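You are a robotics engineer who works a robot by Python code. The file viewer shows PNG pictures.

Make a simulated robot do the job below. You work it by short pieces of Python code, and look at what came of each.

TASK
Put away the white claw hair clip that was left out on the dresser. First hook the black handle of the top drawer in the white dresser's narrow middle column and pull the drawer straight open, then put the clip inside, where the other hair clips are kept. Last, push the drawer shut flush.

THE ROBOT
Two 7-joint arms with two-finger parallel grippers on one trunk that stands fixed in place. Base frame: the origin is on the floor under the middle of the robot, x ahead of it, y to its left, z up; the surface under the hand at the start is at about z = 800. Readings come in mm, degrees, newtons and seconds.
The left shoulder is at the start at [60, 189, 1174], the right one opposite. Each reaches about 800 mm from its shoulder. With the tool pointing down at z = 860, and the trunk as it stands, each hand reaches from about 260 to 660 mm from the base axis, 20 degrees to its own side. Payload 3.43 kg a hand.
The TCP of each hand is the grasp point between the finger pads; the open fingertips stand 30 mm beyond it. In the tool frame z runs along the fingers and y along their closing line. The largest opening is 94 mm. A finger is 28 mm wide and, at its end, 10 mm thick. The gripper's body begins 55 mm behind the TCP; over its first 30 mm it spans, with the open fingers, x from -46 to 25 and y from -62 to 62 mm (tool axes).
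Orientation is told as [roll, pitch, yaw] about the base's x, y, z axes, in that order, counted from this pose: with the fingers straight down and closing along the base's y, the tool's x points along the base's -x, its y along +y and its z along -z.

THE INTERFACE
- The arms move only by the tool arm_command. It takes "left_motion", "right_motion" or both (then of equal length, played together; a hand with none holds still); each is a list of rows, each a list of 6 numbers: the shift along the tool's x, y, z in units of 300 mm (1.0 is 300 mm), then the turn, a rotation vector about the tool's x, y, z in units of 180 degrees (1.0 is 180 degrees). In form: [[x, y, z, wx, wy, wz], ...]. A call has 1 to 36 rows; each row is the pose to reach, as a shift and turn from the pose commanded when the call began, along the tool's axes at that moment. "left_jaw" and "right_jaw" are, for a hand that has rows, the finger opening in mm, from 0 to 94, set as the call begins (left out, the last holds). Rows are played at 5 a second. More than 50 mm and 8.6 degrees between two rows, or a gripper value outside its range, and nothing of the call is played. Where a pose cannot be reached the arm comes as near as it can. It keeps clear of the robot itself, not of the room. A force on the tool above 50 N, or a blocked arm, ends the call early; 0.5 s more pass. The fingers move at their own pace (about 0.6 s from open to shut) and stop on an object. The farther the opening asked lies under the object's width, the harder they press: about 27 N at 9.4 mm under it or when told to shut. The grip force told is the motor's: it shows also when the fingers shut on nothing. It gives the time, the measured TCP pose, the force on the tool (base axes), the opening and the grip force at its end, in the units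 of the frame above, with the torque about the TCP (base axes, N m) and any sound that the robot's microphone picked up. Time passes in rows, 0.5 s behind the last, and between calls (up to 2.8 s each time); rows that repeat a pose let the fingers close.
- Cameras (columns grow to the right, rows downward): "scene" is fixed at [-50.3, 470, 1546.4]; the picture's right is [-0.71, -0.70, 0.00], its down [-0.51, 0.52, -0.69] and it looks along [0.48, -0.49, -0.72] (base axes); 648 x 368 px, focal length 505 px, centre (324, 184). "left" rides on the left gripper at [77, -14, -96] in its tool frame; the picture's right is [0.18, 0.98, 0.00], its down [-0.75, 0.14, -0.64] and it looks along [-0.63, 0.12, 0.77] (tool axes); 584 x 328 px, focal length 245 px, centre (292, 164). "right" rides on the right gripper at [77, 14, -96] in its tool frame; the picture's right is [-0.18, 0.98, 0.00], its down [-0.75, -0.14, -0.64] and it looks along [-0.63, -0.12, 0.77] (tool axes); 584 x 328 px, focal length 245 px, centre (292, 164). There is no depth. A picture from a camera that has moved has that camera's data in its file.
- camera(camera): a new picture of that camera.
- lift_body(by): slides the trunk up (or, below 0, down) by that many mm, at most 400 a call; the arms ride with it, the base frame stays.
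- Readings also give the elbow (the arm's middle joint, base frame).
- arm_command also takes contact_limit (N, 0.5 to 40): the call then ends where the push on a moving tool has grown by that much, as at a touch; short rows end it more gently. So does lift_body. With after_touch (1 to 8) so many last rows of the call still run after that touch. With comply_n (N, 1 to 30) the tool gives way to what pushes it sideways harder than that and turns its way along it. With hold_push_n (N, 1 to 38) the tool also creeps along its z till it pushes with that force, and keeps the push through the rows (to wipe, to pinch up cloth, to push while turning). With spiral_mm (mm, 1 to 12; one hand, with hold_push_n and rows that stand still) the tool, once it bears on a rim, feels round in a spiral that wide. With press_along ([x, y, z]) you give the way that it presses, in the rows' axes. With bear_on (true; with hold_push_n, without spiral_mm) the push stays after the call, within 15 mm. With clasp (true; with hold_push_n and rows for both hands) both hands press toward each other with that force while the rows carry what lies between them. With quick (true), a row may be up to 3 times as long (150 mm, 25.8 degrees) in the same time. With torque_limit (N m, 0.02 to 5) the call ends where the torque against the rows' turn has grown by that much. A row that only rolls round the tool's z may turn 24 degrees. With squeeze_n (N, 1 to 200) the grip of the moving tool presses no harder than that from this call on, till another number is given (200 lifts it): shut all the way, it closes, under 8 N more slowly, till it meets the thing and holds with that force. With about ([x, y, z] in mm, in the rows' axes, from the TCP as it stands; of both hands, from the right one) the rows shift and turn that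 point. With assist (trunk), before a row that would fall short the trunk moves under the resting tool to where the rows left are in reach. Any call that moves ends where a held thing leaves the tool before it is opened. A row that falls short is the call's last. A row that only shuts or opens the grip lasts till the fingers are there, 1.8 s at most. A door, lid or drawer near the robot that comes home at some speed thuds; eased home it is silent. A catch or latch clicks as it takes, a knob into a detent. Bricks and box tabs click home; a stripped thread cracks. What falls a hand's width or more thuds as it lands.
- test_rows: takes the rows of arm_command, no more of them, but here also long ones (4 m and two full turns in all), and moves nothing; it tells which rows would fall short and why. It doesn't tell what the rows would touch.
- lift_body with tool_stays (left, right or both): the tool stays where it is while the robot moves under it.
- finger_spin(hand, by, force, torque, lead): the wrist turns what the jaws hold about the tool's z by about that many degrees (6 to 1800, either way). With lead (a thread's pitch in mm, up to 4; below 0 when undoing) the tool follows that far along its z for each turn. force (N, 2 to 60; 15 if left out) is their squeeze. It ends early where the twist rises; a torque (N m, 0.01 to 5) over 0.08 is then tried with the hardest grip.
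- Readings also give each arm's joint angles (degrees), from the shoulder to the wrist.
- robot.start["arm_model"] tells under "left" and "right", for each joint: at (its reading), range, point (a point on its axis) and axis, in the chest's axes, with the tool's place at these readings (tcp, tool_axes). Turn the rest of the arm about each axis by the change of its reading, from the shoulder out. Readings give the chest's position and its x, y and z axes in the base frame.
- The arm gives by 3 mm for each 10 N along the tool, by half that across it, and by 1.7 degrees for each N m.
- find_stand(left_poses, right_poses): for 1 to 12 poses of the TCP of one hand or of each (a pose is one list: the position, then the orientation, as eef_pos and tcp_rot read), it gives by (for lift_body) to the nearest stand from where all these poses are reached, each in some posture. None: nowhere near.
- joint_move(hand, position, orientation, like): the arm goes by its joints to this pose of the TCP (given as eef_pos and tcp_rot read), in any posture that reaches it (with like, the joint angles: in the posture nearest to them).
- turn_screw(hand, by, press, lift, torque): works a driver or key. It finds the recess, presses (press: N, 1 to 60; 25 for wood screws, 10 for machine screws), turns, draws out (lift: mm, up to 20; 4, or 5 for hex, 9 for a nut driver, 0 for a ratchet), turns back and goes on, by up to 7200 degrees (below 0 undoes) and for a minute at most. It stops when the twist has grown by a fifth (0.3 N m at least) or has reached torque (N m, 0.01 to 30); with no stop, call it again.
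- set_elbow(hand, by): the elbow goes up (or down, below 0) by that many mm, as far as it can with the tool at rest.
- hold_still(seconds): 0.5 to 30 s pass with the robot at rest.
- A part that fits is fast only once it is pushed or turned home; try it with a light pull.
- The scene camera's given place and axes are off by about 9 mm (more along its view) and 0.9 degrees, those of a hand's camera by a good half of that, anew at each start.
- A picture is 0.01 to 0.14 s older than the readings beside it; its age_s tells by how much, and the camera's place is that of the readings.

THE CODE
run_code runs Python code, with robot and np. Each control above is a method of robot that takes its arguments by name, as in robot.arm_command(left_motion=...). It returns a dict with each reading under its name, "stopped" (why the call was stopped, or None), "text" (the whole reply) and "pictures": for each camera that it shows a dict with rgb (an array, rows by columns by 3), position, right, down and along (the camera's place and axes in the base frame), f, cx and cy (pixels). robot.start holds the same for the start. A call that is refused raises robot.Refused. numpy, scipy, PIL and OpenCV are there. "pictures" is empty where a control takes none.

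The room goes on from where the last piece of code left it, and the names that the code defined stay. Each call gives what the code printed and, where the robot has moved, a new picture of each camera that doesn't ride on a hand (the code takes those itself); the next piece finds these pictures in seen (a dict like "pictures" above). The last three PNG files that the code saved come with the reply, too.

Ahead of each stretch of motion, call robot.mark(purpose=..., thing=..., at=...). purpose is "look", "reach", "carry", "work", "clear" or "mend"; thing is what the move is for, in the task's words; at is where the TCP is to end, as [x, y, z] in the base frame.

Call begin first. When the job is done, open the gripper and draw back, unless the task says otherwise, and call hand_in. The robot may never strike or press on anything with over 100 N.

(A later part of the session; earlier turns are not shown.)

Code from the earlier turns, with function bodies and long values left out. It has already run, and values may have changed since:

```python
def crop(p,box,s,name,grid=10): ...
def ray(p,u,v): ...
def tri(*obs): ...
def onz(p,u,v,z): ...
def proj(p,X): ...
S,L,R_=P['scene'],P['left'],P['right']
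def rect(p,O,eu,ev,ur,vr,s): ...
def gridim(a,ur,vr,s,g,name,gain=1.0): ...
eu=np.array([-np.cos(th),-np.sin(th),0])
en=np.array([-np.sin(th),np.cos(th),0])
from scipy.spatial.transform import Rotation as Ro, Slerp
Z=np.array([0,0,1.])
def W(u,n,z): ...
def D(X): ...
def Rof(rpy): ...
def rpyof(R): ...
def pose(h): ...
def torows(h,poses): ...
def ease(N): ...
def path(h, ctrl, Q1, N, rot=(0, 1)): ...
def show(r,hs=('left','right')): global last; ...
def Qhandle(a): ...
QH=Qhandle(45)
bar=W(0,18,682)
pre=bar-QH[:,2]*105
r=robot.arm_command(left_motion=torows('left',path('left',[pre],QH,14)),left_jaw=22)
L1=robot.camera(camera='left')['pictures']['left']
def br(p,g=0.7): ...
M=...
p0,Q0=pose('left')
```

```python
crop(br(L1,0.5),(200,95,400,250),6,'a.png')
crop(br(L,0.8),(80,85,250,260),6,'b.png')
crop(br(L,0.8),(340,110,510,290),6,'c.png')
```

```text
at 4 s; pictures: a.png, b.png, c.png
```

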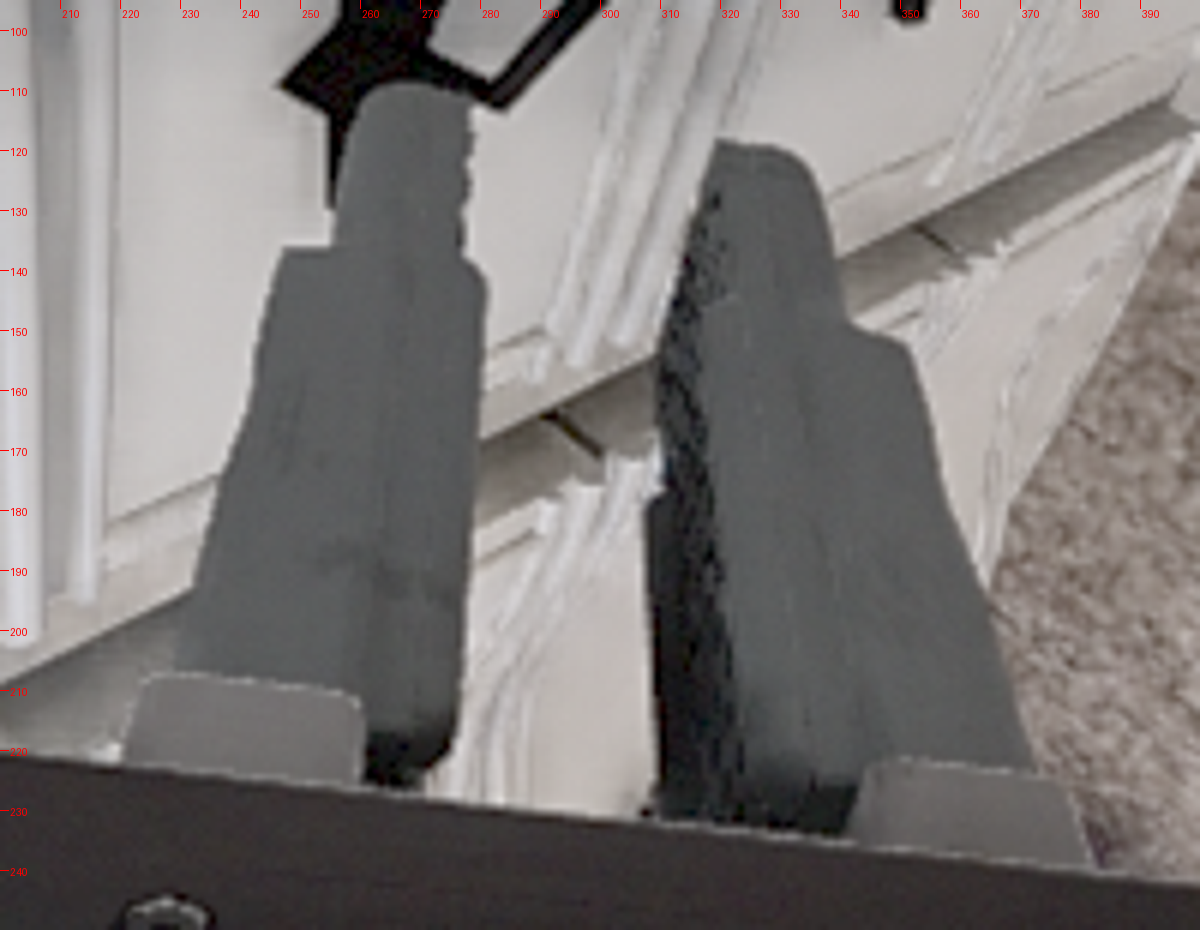

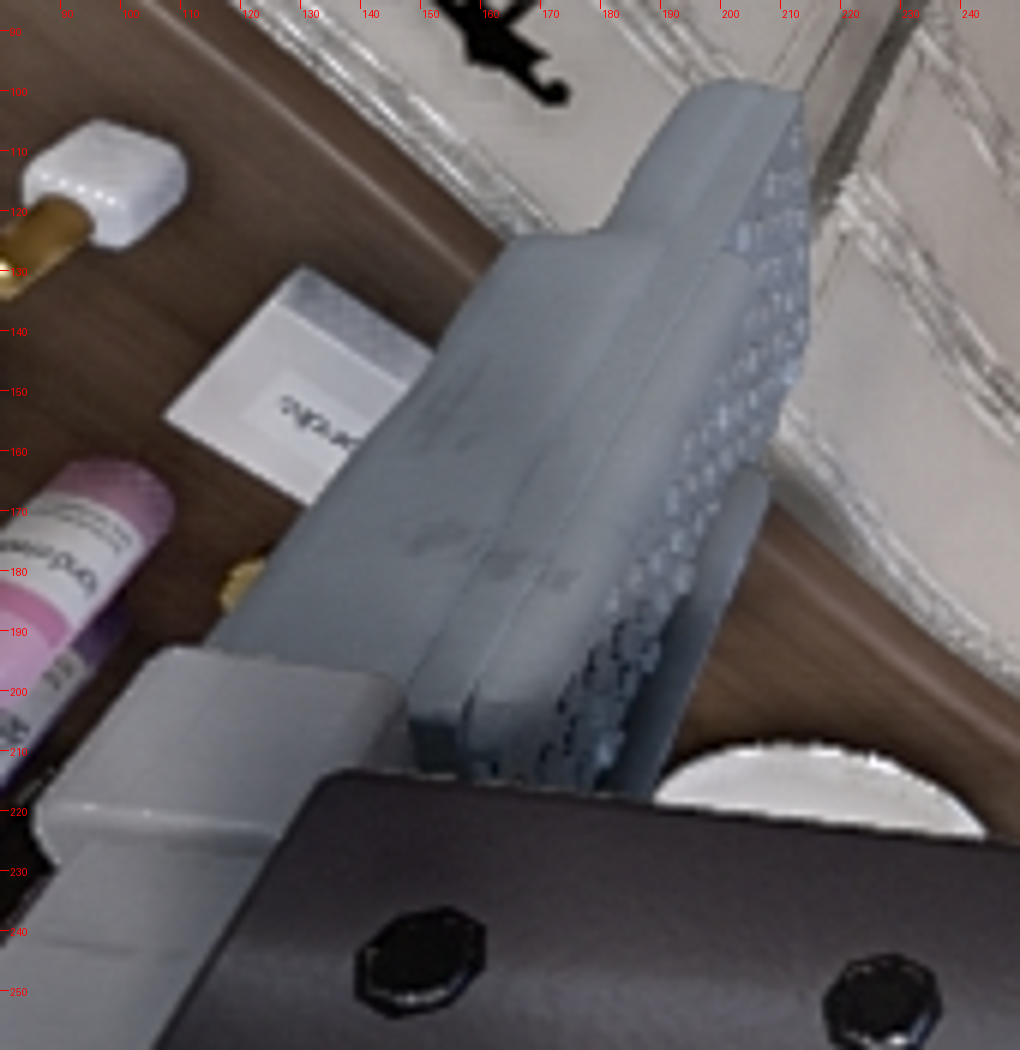

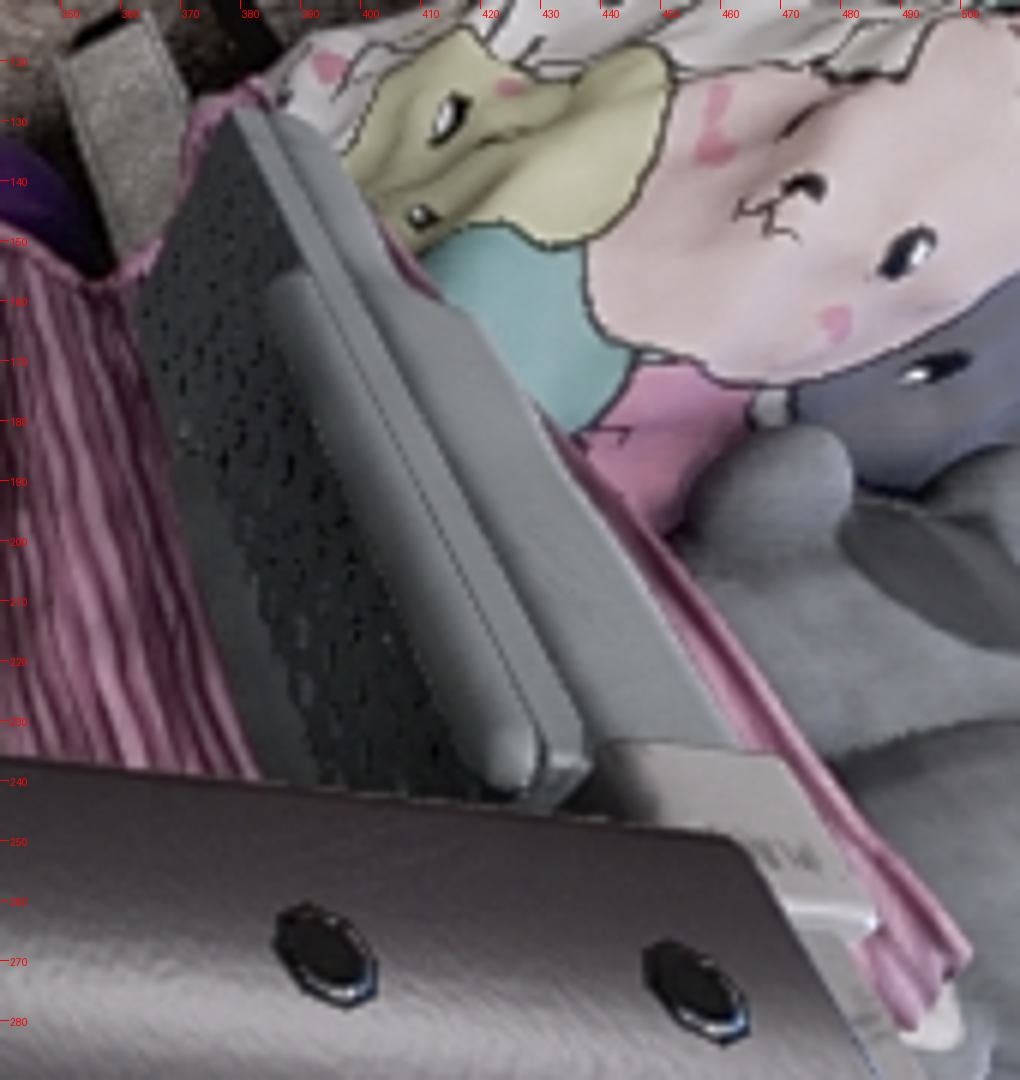

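```python
from scipy.optimize import least_squares
def camR(p):
    A=np.c_[p['right'],p['down'],p['along']];U,_,Vt=np.linalg.svd(A);return U@Vt
def corr(p,c):
    A=camR(p);q=dict(p);q['position']=p['position']+A@c[:3];B=A@Ro.from_rotvec(np.radians(c[3:6])).as_matrix()
    q['right'],q['down'],q['along']=B.T;return q
def intool(p,p0,Q0):
    q=dict(p);q['position']=Q0.T@(p['position']-p0)
    for k in('right','down','along'):q[k]=Q0.T@p[k]
    return q
T1=intool(L1,*pose('left'));T0=intool(L,np.array(robot.start['left_eef_pos']),Rof(robot.start['left_tcp_rot']))
print(T1['position'],T0['position'],T1['along']*100,T0['along']*100)
fing={'tip':[(93.8,(213,100),(378.7,128)),(22,(278.8,111),(319.3,118))],
'step':[(93.8,(165.3,124.3),(418.3,162)),(22,(247,136.3),(351,152))],
's1':[(0,(150,245.3),(456,275))],'s2':[(0,(227,252.7),(394.3,269))]}
x0=np.r_[np.zeros(6),[10,0,30],[14,15,5],[25,37,-60],[25,20,-60]]
def res(x):
    c=x[:6];T=corr(T1,c);out=list(c[:3]/3)+list(c[3:]/0.4)
    for i,(k,v) in enumerate(fing.items()):
        f=x[6+3*i:9+3*i]
        for w,a,b in v:
            out+=list((proj(T,[f[0],-f[1]-w/2,f[2]])-a)/0.6)+list((proj(T,[f[0],f[1]+w/2,f[2]])-b)/0.6)
    f=x[6:9];out.append((f[2]-30)/1.)
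    out+=list((proj(T,[-f[0],-f[1]-46.9,f[2]])-(214.7,140))/1.5)+list((proj(T,[-f[0],f[1]+46.9,f[2]])-(361.5,162))/1.5)
    A,B=corr(L,c),corr(L1,c)
    for k,(a,b,_) in M.items():
        X,_=tri((A,*a),(B,*b));out+=list((proj(A,X)-a)/1.)+list((proj(B,X)-b)/1.)
    return np.array(out)
s=least_squares(res,x0,loss='soft_l1');cL=s.x[:6]
print(np.round(s.x,2).tolist(),s.cost)
for k,(a,b,c) in M.items():
    x,e=tri((corr(L,cL),*a),(corr(L1,cL),*b));print(k,D(x),e,Q0.T@(x-p0))
```

```text
[ 77.  -14.2 -98.2] [ 75.4 -14.6 -97.4] [-63.   12.   76.8] [-63.1  11.9  76.7]
[-0.7, -4.21, 1.08, -0.34, -0.54, 0.15, 13.26, 0.7, 28.96, 12.96, 14.3, 0.48, 24.04, 38.51, -64.04, 24.09, 21.11, -64.06] 5.4869502948088105
b1 [ 42.    5.6 678.3] [0.2, 0.2] [ 42.7  -4.8 116.2]
b2 [ 24.8  10.5 666.4] [0.2, 0.2] [ 25.7   7.1 121.2]
bm [  4.5   9.6 670.6] [0.0, 0.0] [  5.3   3.5 119. ]
b3 [-16.2   9.2 664.3] [0.1, 0.1] [-15.3   7.8 124. ]
b4 [-34.1   5.2 678.4] [0.1, 0.1] [-33.3  -5.  116.9]
dtop [  4.8 -14.8 706. ] [0.2, 0.2] [  5.5 -38.7 111.3]
dbot [  4.8 -11.7 672.9] [0.0, 0.0] [  5.7 -13.1 132.5]
Rtop [ 44.4 -14.8 706.9] [0.2, 0.2] [ 45.  -39.5 110.4]
Ltop [-34.8 -14.7 707.1] [0.1, 0.1] [-34.2 -39.4 110.8]
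Rin [ 27.5 -13.5 671.8] [0.1, 0.1] [ 28.4 -13.6 134.4]
Lin [-19.  -13.5 671.6] [0.6, 0.6] [-18.1 -13.4 134.9]
2diam [  4.3 -14.8 515.9] [0.1, 0.1] [  6.3  95.9 245.5]
2endL [-60.4 -13.1 516.3] [0.4, 0.4] [-58.4  96.9 244.5]
2b1 [ 42.3   4.2 502.5] [0.3, 0.3] [ 44.3 118.8 241.3]
2b4 [-33.2   6.4 510. ] [0.4, 0.4] [-31.3 115.2 235. ]
at 4 s; pictures: none, as the robot has not moved
```

```python
bar=W(4.5,9.8,668.8)
g=bar-QH[:,2]*17
robot.mark(purpose='reach',thing='black handle of the top drawer in the middle column',at=list(map(float,g)))
r=robot.arm_command(left_motion=torows('left',path('left',[bar-QH[:,2]*42],QH,5)),left_jaw=18)
show(r,['left'])
L2=robot.camera(camera='left')['pictures']['left']
crop(br(L2,0.6),(200,0,400,180),6,'a.png')
C2=corr(L2,cL)
for k,(a,b,c) in M.items():
    x,e=tri((corr(L,cL),*a),(corr(L1,cL),*b));print(k,proj(C2,x))
```

```text
t 5.4 stopped None
left D [  5.6  40.5 698.6] pos [582.4, 39.7, 698.6] rot [-45.0, 0.4, 44.9] F(u,n,z) [ 0.6 -0.3  0.5] T [0.02, 0.02, -0.02] w 18.1 0.0 q [-6.3, 85.2, 36.0, 33.8, 114.0, 29.2, -56.5]
b1 [290.9  67. ]
b2 [305.4  96.8]
bm [293.2 127. ]
b3 [293.7 149.1]
b4 [271.8 171.9]
dtop [223.4 122.2]
dbot [268.9 112.1]
Rtop [222.  53.]
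Ltop [221.8 171.8]
Rin [272.8  77.9]
Lin [264.8 139.1]
2diam [377.1  78.6]
2endL [357.2 130. ]
2b1 [415.8  46.6]
2b4 [382.3 116.9]
at 5 s; pictures: scene, a.png
```

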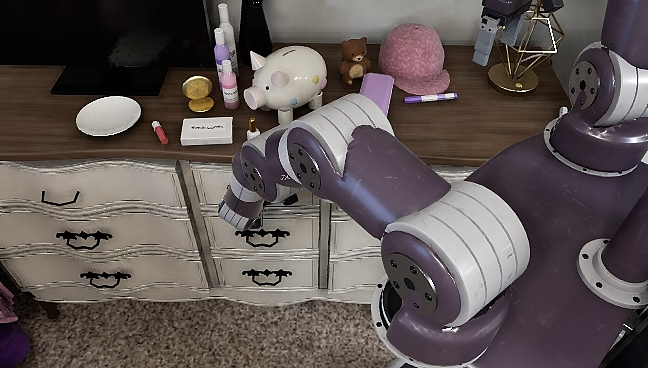

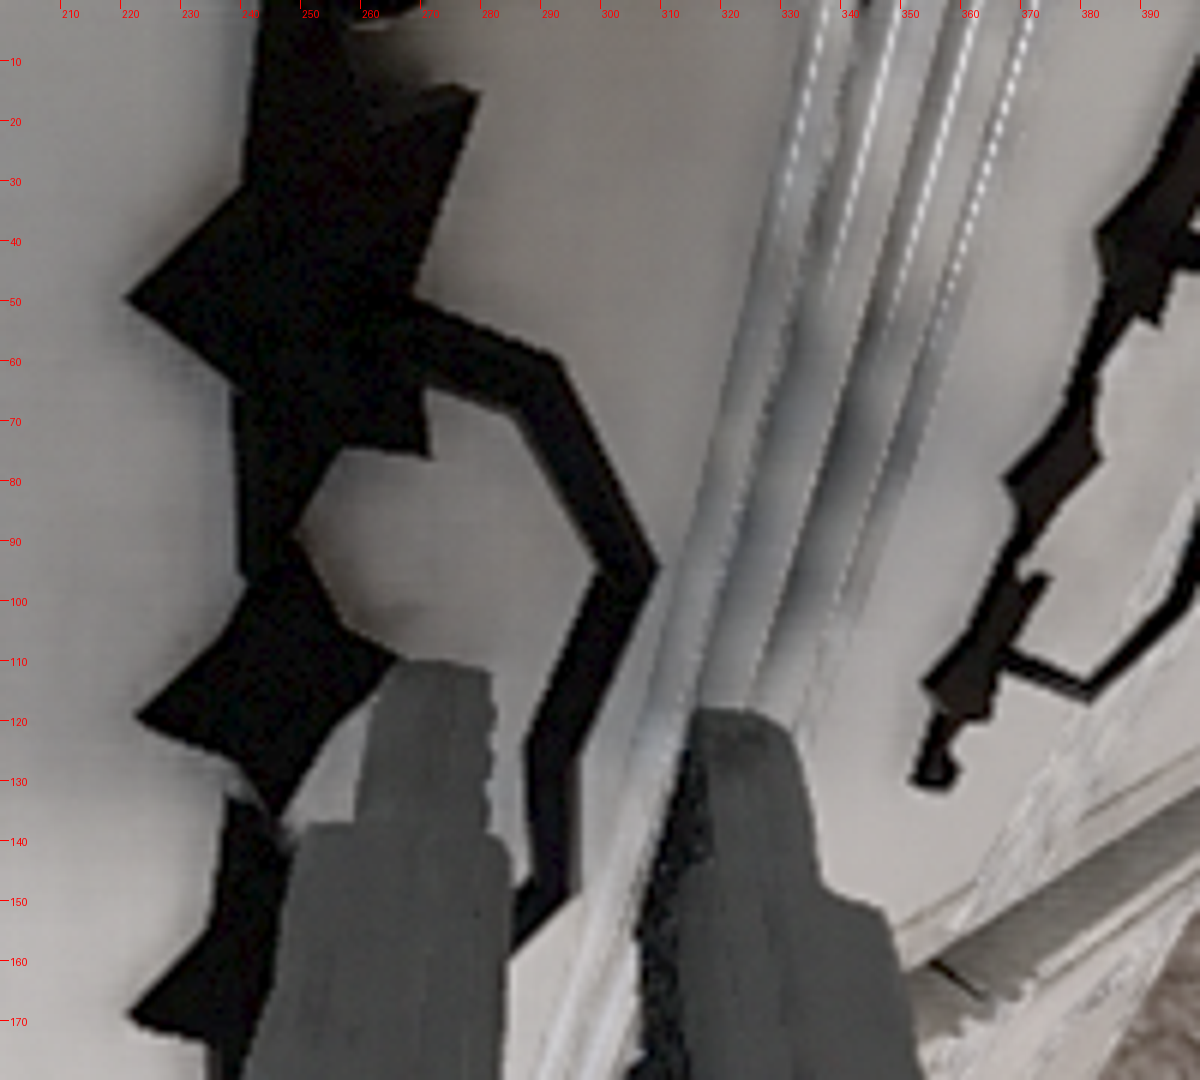

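```python
g=bar-QH[:,2]*16-QH[:,1]*0.5+eu*0.5
r=robot.arm_command(left_motion=torows('left',path('left',[g],QH,6)),contact_limit=5)
show(r,['left'])
if r['stopped'] is None:
    r=robot.arm_command(left_motion=[[0]*6],left_jaw=0)
    show(r,['left'])
L3=robot.camera(camera='left')['pictures']['left']
crop(br(L3,0.6),(0,0,584,328),2,'a.png',50)
```

```text
t 7.1 stopped None
left D [  4.2  19.4 680.5] pos [598.3, 25.7, 680.5] rot [-44.9, -0.1, 44.9] F(u,n,z) [-0.6 -0.3 -0.1] T [-0.01, -0.03, 0.03] w 18.1 0.1 q [-7.9, 95.8, 25.2, 29.8, 109.2, 26.7, -49.7]
t 7.7 stopped None
left D [  4.   21.8 680.2] pos [596.7, 27.6, 680.2] rot [-44.5, 0.3, 45.4] F(u,n,z) [ 0.3  0.3 -0.2] T [-0.13, 0.28, 0.25] w 9.8 26.4 q [-7.9, 95.8, 25.1, 30.2, 109.1, 26.6, -49.1]
at 8 s; pictures: scene, a.png
```

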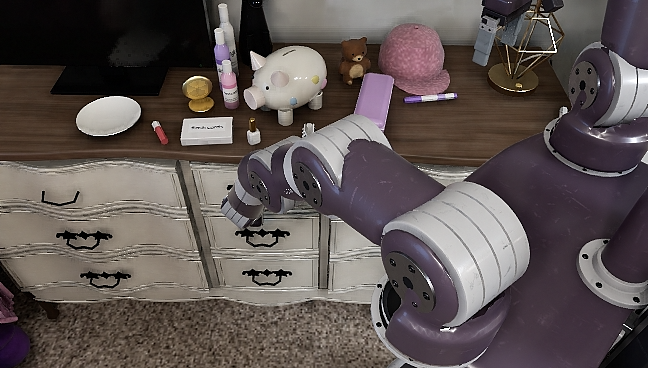

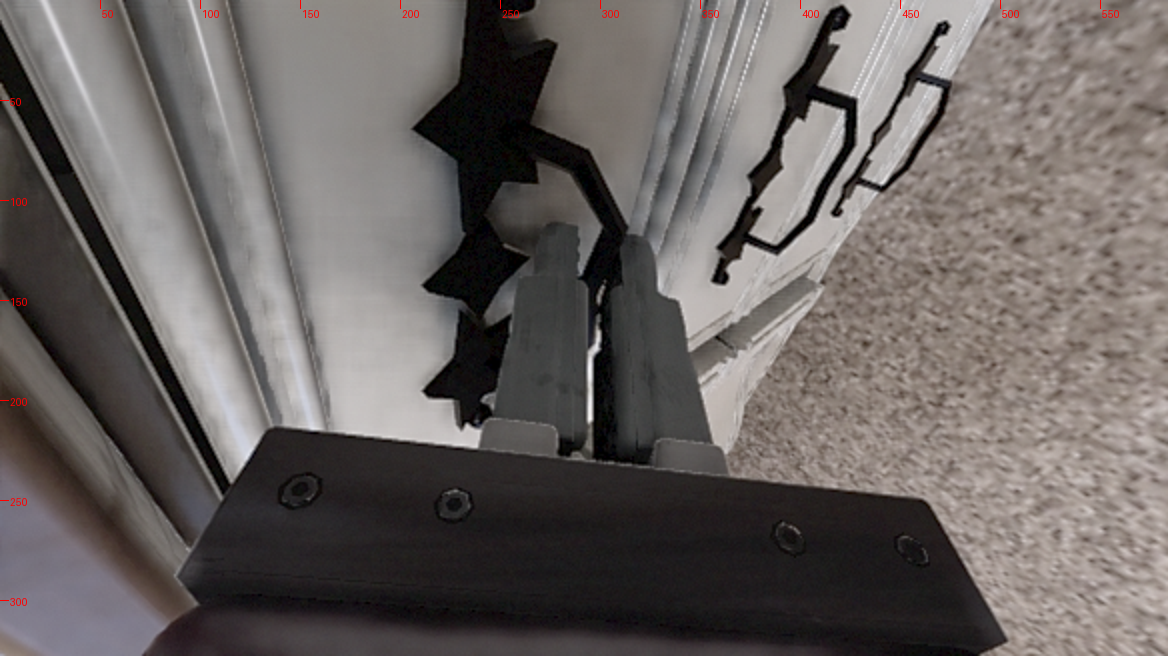

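```python
pc,Qc=pose('left'); closedTCP=pc.copy()
tgt=pc+en*160
robot.mark(purpose='work',thing='top drawer of the middle column, pull it open',at=list(map(float,tgt)))
r=robot.arm_command(left_motion=torows('left',path('left',[tgt],Qc,14)),comply_n=8)
show(r,['left']);print(r['text'])
L4=robot.camera(camera='left')['pictures']['left']
crop(br(L4,0.6),(0,0,584,328),2,'a.png',50)
R1=robot.camera(camera='right')['pictures']['right']
crop(br(R1,0.7),(384,0,584,180),5,'b.png',20)
```

```text
t 10.9 stopped None
left D [  4.  179.1 681.2] pos [485.5, 138.8, 681.2] rot [-44.7, 0.3, 45.3] F(u,n,z) [ 5.4 -4.7  0.3] T [-0.1, 0.28, 0.24] w 9.8 26.6 q [9.3, 73.2, 59.5, 37.3, 116.2, 39.6, -76.8]
t: 10.9
left_eef_pos: [485.5, 138.8, 681.2]
left_tcp_rot: [-44.7, 0.3, 45.3]
left_ft_force: [-0.5, -7.1, 0.3]
left_wrist_torque: [-0.1, 0.28, 0.24]
left_width: 9.8
left_finger_force: 26.6
left_joint angles: [9.3, 73.2, 59.5, 37.3, 116.2, 39.6, -76.8]
left_elbow: [304.4, 227.4, 1088.2]
right_eef_pos: [339.5, -413.4, 1025.8]
right_tcp_rot: [0.1, 0.1, 0.0]
right_ft_force: [-0.5, -0.9, 0.3]
right_wrist_torque: [-0.02, -0.02, 0.0]
right_width: 94.0
right_finger_force: 0.0
right_joint angles: [38.8, 14.6, 25.2, 103.8, 0.0, 36.5, -38.8]
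right_elbow: [191.9, -293.8, 1428.3]
left joints allow a turn about the tool's z of: [110.0, -260.0]
trunk travel left (down, up): [-746.0, 244.0]
chest position: [2.8, -0.5, 1173.9]
chest axes: [[1.0, 0.0, -0.0016], [0.0, 1.0, 0.0012], [0.0016, -0.0012, 1.0]]
at 11 s; pictures: scene, a.png, b.png
```

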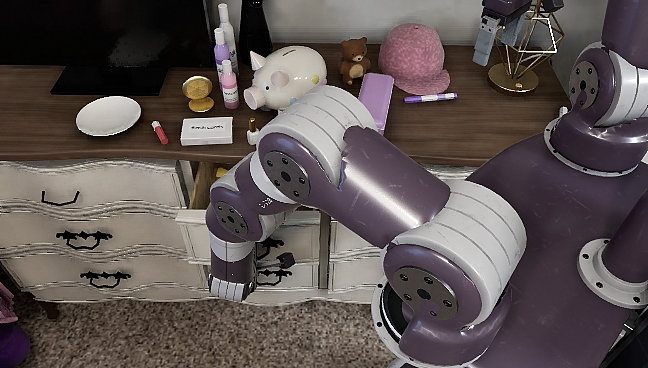

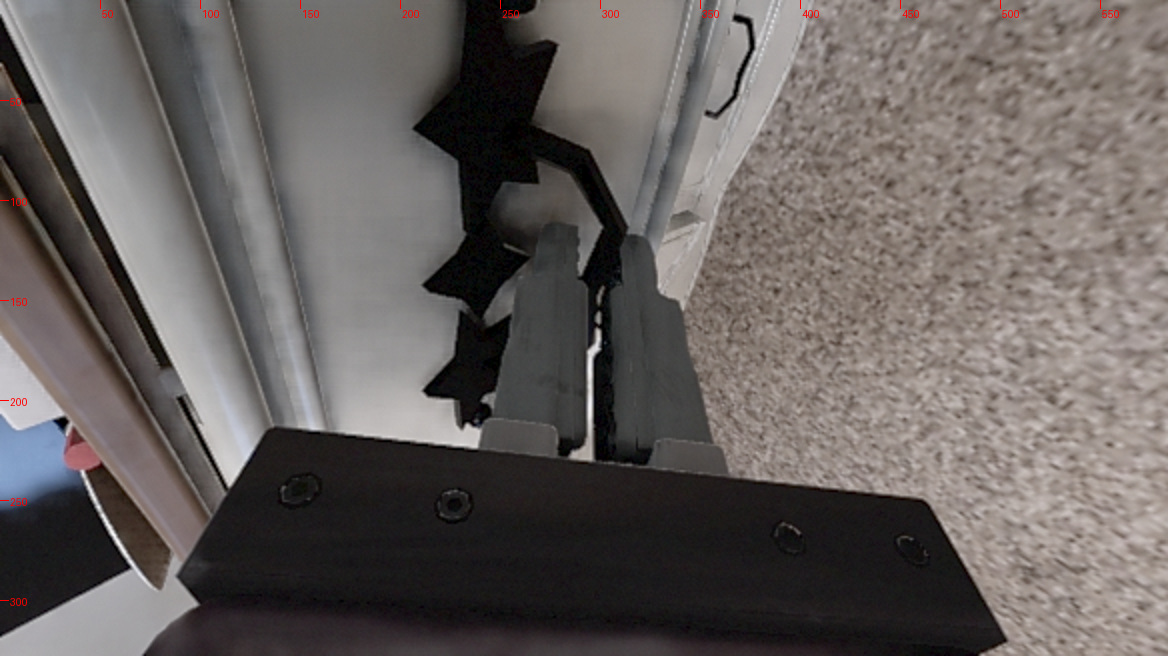

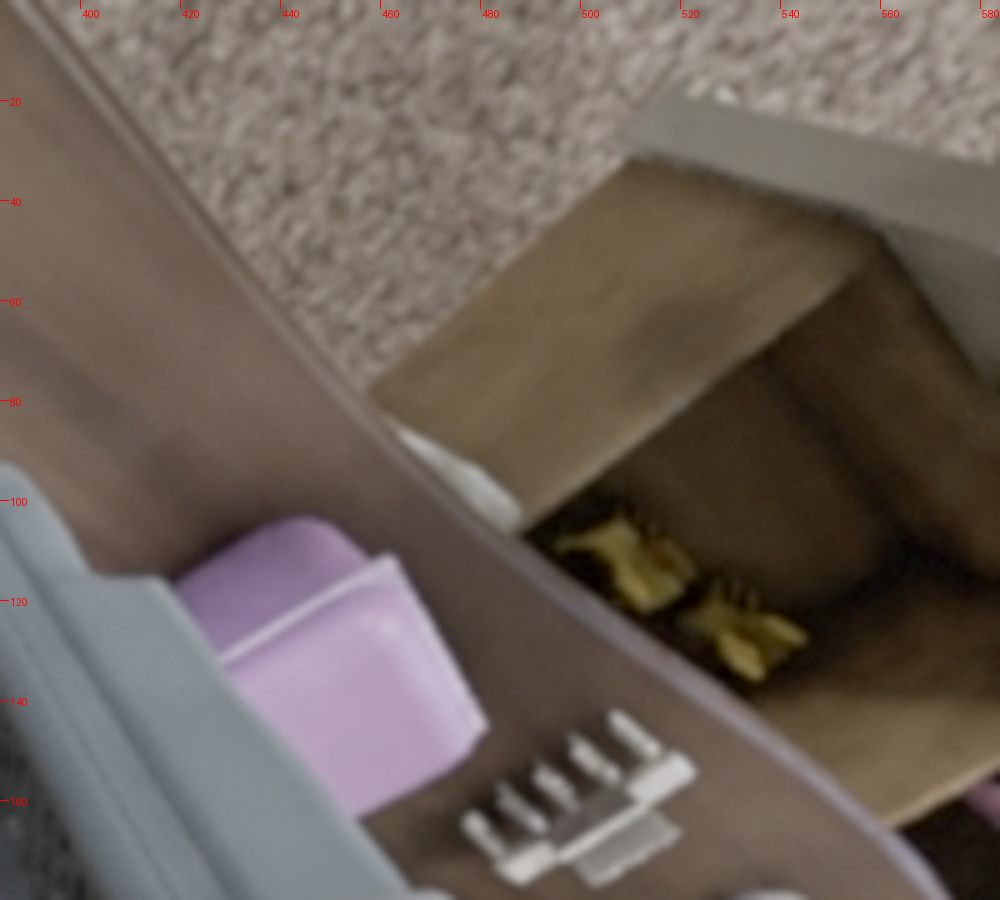

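```python
def onplane(p,u,v,axis,val):
    o,d=ray(p,u,v);a=D(o);b=D(o+d)-a;return a+b*(val-a[axis])/b[axis]
S1=seen['scene']
crop(br(S1),(165,145,345,275),6,'a.png')
for z in (730,740,750,760):
    print(z,[onplane(R1,*q,2,z) for q in [(489,106),(559,50),(562,165),(584,154)]])
for z in (610,620,630,645):
    print(z,[onplane(R1,*q,2,z) for q in [(458,78),(510,32),(562,112),(548,122),(510,112),(533,125),(538,70)]])
def Qclip(t,yaw=0):
    t=np.radians(t);z=-en*np.sin(t)-Z*np.cos(t);x=en*np.cos(t)-Z*np.sin(t)
    return Ro.from_euler('z',yaw,degrees=True).as_matrix()@np.c_[x,np.cross(z,x),z]
for t in (0,10,20):
    Q=Qclip(t)
    ps=[(W(124,-40,930),Q),(W(124,-55,835),Q),(W(124,-40,880),Q),(W(30,80,880),Q),(W(30,80,760),Q),(W(30,80,700),Q),(W(30,80,655),Q)]
    print(t,rpyof(Q),robot.test_rows(right_motion=torows('right',ps))['text'])
```

```text
730 [array([146.4, -11. , 730. ]), array([150.1,  97.3, 730. ]), array([-113.5,    4.1,  730. ]), array([-116.9,   41.6,  730. ])]
740 [array([156.4, -11.9, 740. ]), array([160.1,  93.6, 740. ]), array([-96.8,   2.8, 740. ]), array([-100.1,   39.3,  740. ])]
750 [array([166.5, -12.8, 750. ]), array([170.1,  90. , 750. ]), array([-80. ,   1.6, 750. ]), array([-83.3,  37.1, 750. ])]
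760 [array([176.6, -13.6, 760. ]), array([180.1,  86.4, 760. ]), array([-63.3,   0.3, 760. ]), array([-66.5,  34.9, 760. ])]
610 [array([143.2,  -3.5, 610. ]), array([142.9, 102.3, 610. ]), array([-129.4,   87.2,  610. ]), array([-132.1,   57. ,  610. ]), array([-29.7,  18.9, 610. ]), array([-111.4,   32.9,  610. ]), array([ 22. ,  99.7, 610. ])]
620 [array([150.9,  -4.3, 620. ]), array([150.7,  99.4, 620. ]), array([-116.3,   84.6,  620. ]), array([-118.9,   55.1,  620. ]), array([-18.5,  17.7, 620. ]), array([-98.6,  31.4, 620. ]), array([ 32.2,  96.9, 620. ])]
630 [array([158.7,  -5.1, 630. ]), array([158.5,  96.5, 630. ]), array([-103.2,   82. ,  630. ]), array([-105.8,   53.1,  630. ]), array([ -7.4,  16.4, 630. ]), array([-85.9,  29.9, 630. ]), array([ 42.3,  94.1, 630. ])]
645 [array([170.4,  -6.3, 645. ]), array([170.1,  92.2, 645. ]), array([-83.5,  78.1, 645. ]), array([-86. ,  50.1, 645. ]), array([  9.3,  14.5, 645. ]), array([-66.8,  27.6, 645. ]), array([ 57.5,  89.8, 645. ])]
0 [  0.   0. -45.] right hand would fall short: row 6, 7 (row 6: the arm would meet the robot's body; short by 12.0 mm and 0.0 degrees; the last pose is in reach with the trunk moved by -200.0 mm; with assist the robot looks for a place from which the rows are in reach)
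10 [  0. -10. -45.] right hand would fall short: row 7 (row 7: the arm would meet the robot's body; short by 40.0 mm and 0.0 degrees; the last pose is in reach with the trunk moved by -150.0 mm; with assist the robot looks for a place from which the rows are in reach)
20 [  0. -20. -45.] right hand would fall short: row 7 (row 7: the arm would meet the robot's body; short by 38.0 mm and 0.0 degrees; the last pose is in reach with the trunk moved by -150.0 mm; with assist the robot looks for a place from which the rows are in reach)
at 11 s; pictures: scene, a.png
```

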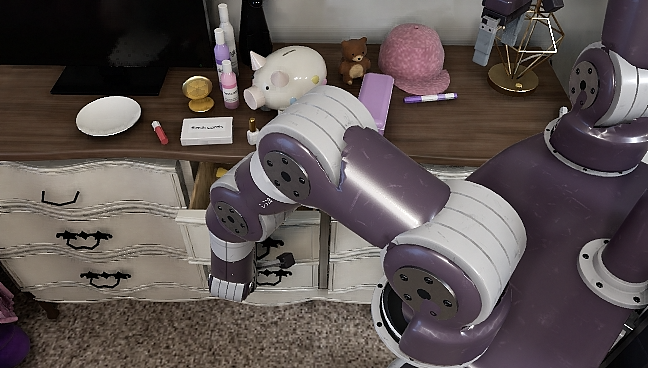

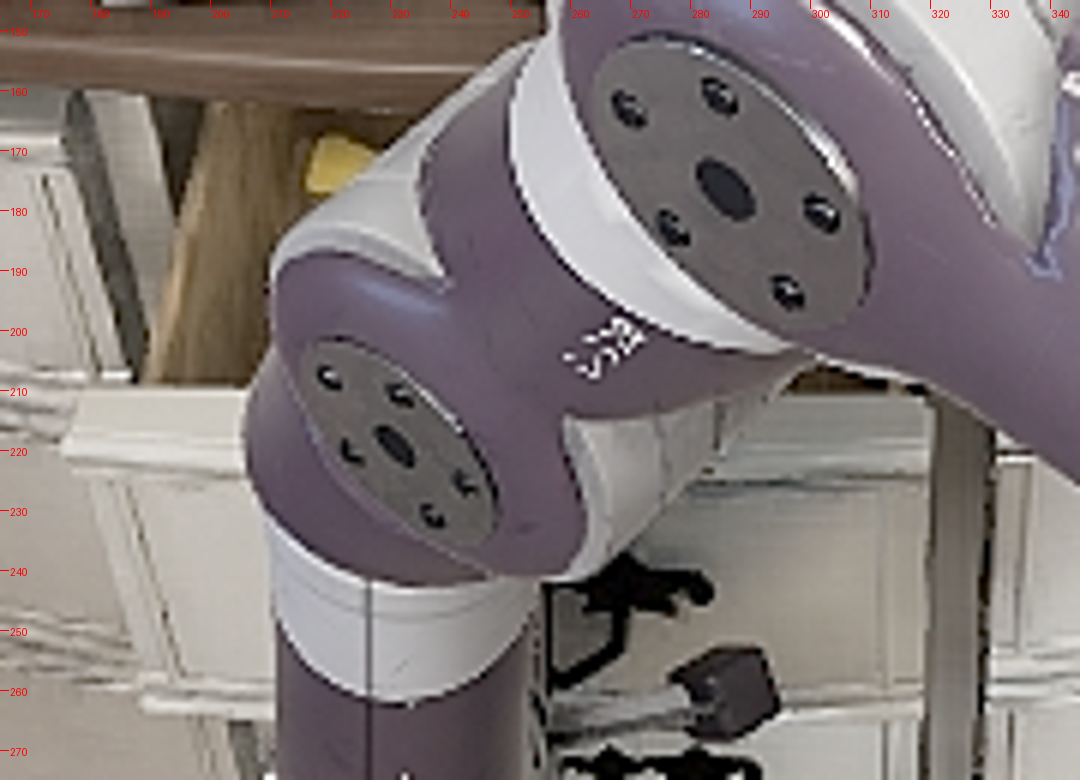

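```python
pl,Ql=pose('left')
ax=en+eu*0.006;ax/=np.linalg.norm(ax)
plo=pl+ax*90
def P6(p,Q): return list(map(float,np.r_[p,rpyof(Q)]))
for t in (0,10,20):
    Q=Qclip(t)
    ps=[(W(124,-40,930),Q),(W(124,-55,835),Q),(W(124,-40,880),Q),(W(30,90,880),Q),(W(30,90,760),Q),(W(30,90,700),Q),(W(30,90,655),Q)]
    print(t,robot.test_rows(right_motion=torows('right',ps),left_motion=torows('left',[(plo,Ql)]*len(ps)))['text'])
    f=robot.find_stand(left_poses=[P6(plo,Ql)]*3,right_poses=[P6(*ps[i]) for i in (3,5,6)]);print(f['text'])
    f=robot.find_stand(left_poses=[P6(plo,Ql)]*7,right_poses=[P6(*p) for p in ps]);print(f['text'])
```

```text
0 right hand would fall short: row 6, 7 (row 6: the arm would meet the robot's body; short by 5.0 mm and 0.0 degrees; the last pose is in reach with the trunk moved by -200.0 mm; with assist the robot looks for a place from which the rows are in reach)
by: None
by: None
10 right hand would fall short: row 7 (row 7: the arm would meet the robot's body; short by 37.0 mm and 0.0 degrees; the last pose is in reach with the trunk moved by -150.0 mm; with assist the robot looks for a place from which the rows are in reach)
by: None
by: None
20 right hand would fall short: row 7 (row 7: the arm would meet the robot's body; short by 36.0 mm and 0.0 degrees; the last pose is in reach with the trunk moved by -150.0 mm; with assist the robot looks for a place from which the rows are in reach)
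by: -200.0
by: -200.0
at 11 s; pictures: scene
```

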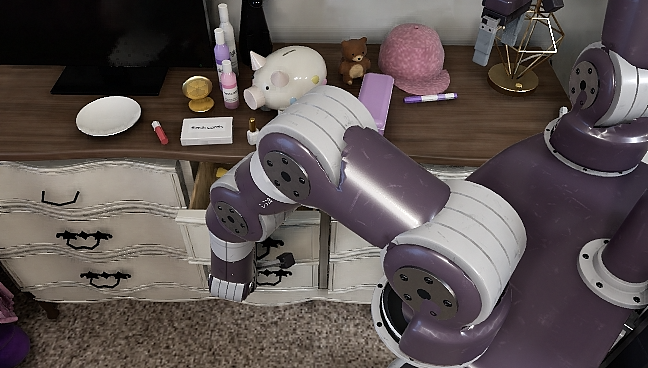

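```python
plo=pl+ax*90+eu*0.6
robot.mark(purpose='work',thing='top drawer of the middle column, pull it open',at=list(map(float,plo)))
ps=[(pl+(plo-pl)*k/18,Ql) for k in range(1,19)]
r=robot.arm_command(left_motion=torows('left',ps),contact_limit=10)
show(r,['left'])
R2=robot.camera(camera='right')['pictures']['right']
crop(br(R2,0.7),(384,0,584,180),5,'b.png',20)
L5=robot.camera(camera='left')['pictures']['left']
crop(br(L5,0.6),(0,0,584,328),2,'a.png',50)
```

```text
t 14.9 stopped None
left D [  3.7 269.1 680. ] pos [422.1, 202.7, 680.0] rot [-45.0, 0.4, 45.3] F(u,n,z) [ 2.4 -5.2  5.3] T [-0.35, 0.22, 0.12] w 9.9 27.1 q [24.3, 68.9, 66.6, 41.5, 107.7, 44.1, -85.4]
at 15 s; pictures: scene, b.png, a.png
```

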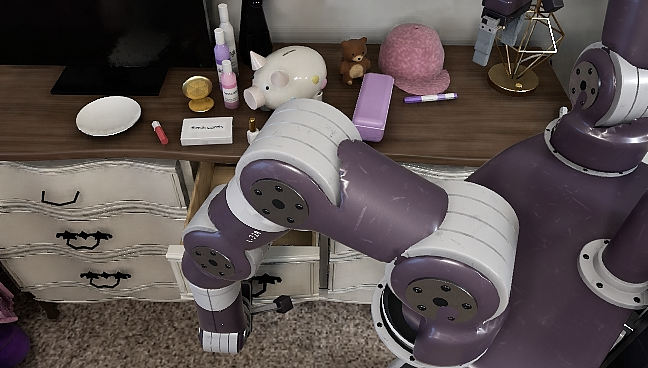

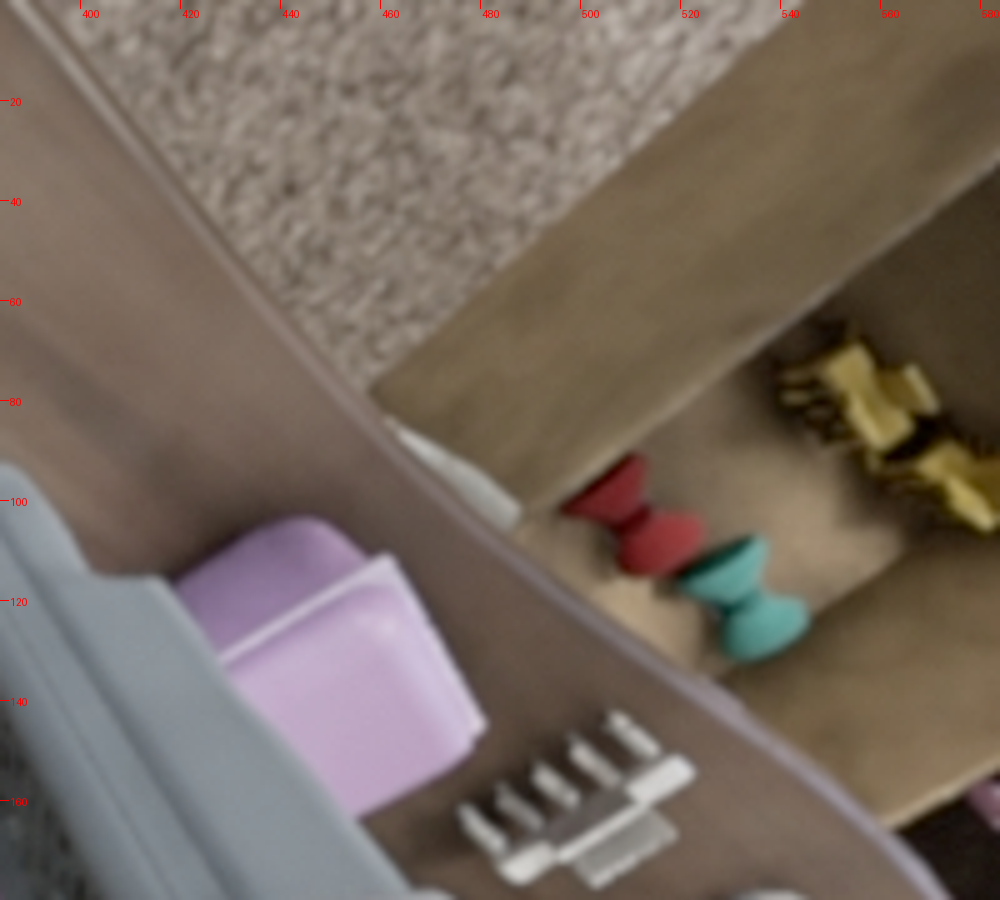

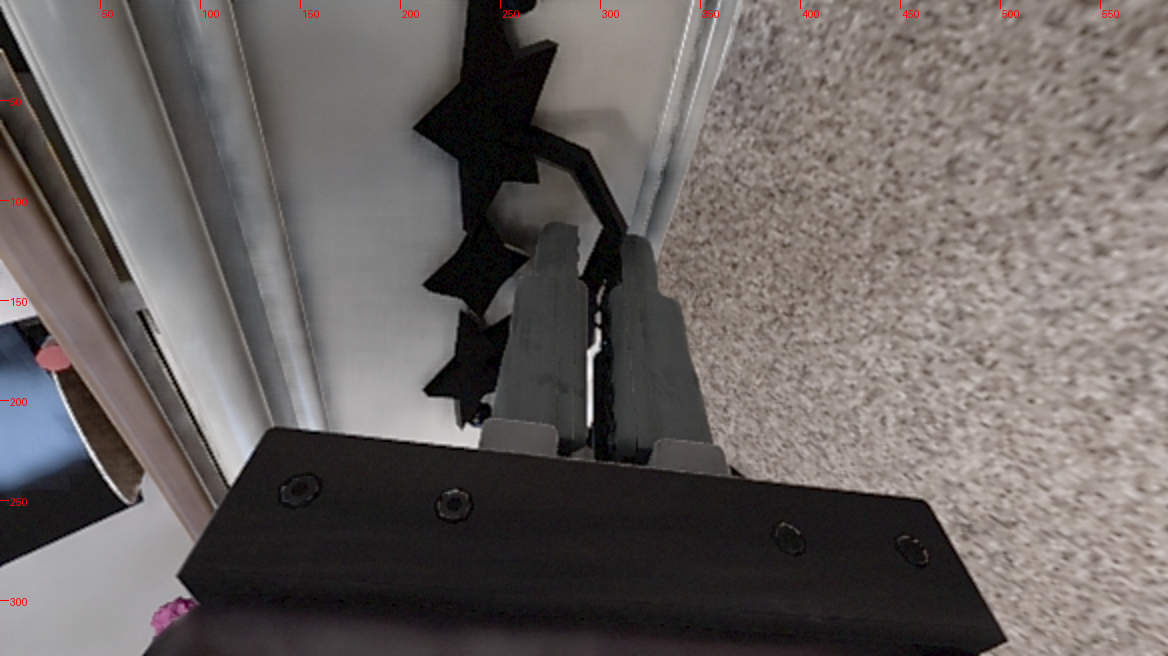

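```python
print('ear',D(tri((S,279.5,71),(R_,556,260))[0]),'blue',D(tri((S,293,101),(R_,501,210))[0]))
QC=Qclip(10)
preC=W(124,-38,925)
ps=path('right',[W(220,-30,1010),preC],QC,14,rot=(0,0.9))
t=robot.test_rows(right_motion=torows('right',ps))['text'];print(t)
if 'every row' in t:
    robot.mark(purpose='reach',thing='white claw hair clip',at=list(map(float,W(124,-57,835))))
    r=robot.arm_command(right_motion=torows('right',ps),right_jaw=56)
    show(r)
    R3=robot.camera(camera='right')['pictures']['right']
    crop(br(R3,0.7),(0,0,584,328),2,'a.png',50)
```

```text
ear [  61.7 -101.8  947.3] blue [  85.7 -110.6  864.1]
every row is in reach
t 18.8 stopped None
left D [  3.9 270.6 680.2] pos [420.9, 203.6, 680.2] rot [-44.9, 0.2, 45.4] F(u,n,z) [ 4.2 -2.5  6.1] T [-0.08, 0.22, 0.35] w 9.8 26.9 q [24.4, 68.5, 67.0, 41.6, 108.0, 44.0, -85.9]
right D [123.  -36.9 925.6] pos [554.1, -98.1, 925.6] rot [0.1, -10.1, -44.7] F(u,n,z) [-0.1  0.3  0.3] T [0.0, -0.03, 0.0] w 56.2 0.1 q [-13.8, 46.8, 22.1, 69.7, -14.3, 36.9, 69.6]
at 19 s; pictures: scene, a.png
```

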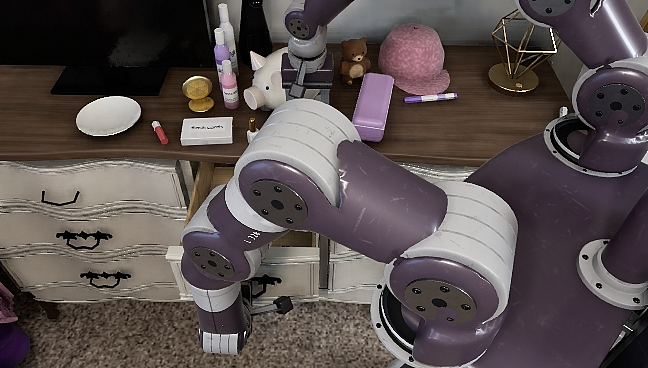

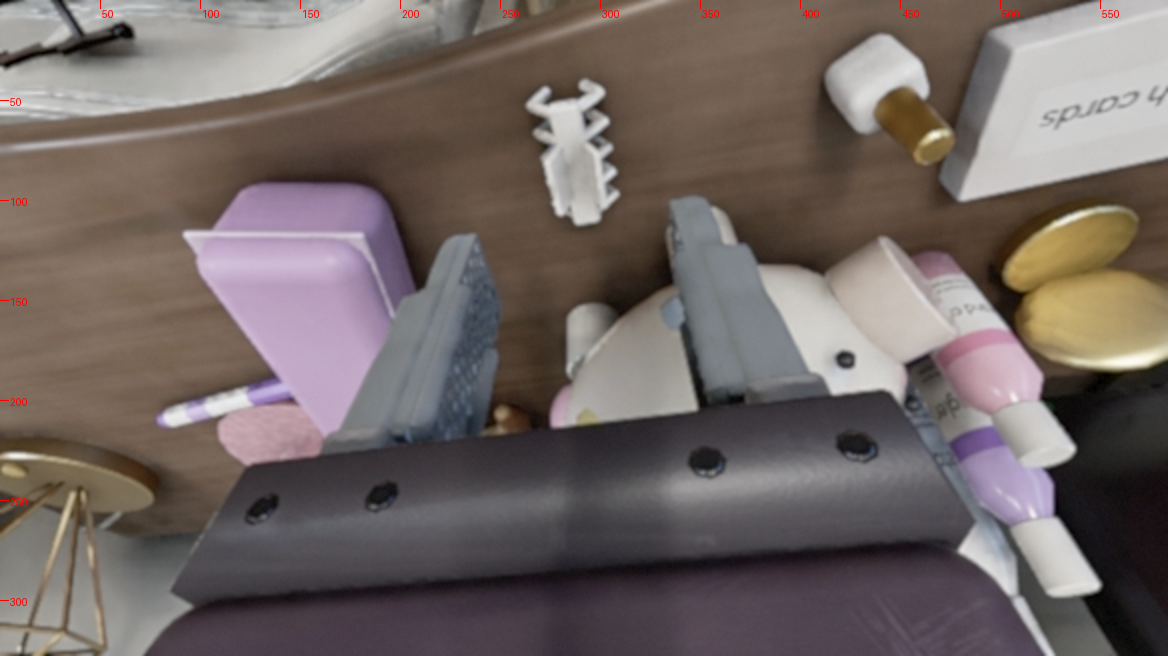

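```python
crop(br(R3,1.2),(245,30,335,125),11,'a.png',5)
crop(br(R3,0.8),(150,85,430,240),4,'b.png')
crop(br(R_,0.7),(110,80,460,240),4,'c.png')
```

```text
at 19 s; pictures: a.png, b.png, c.png
```

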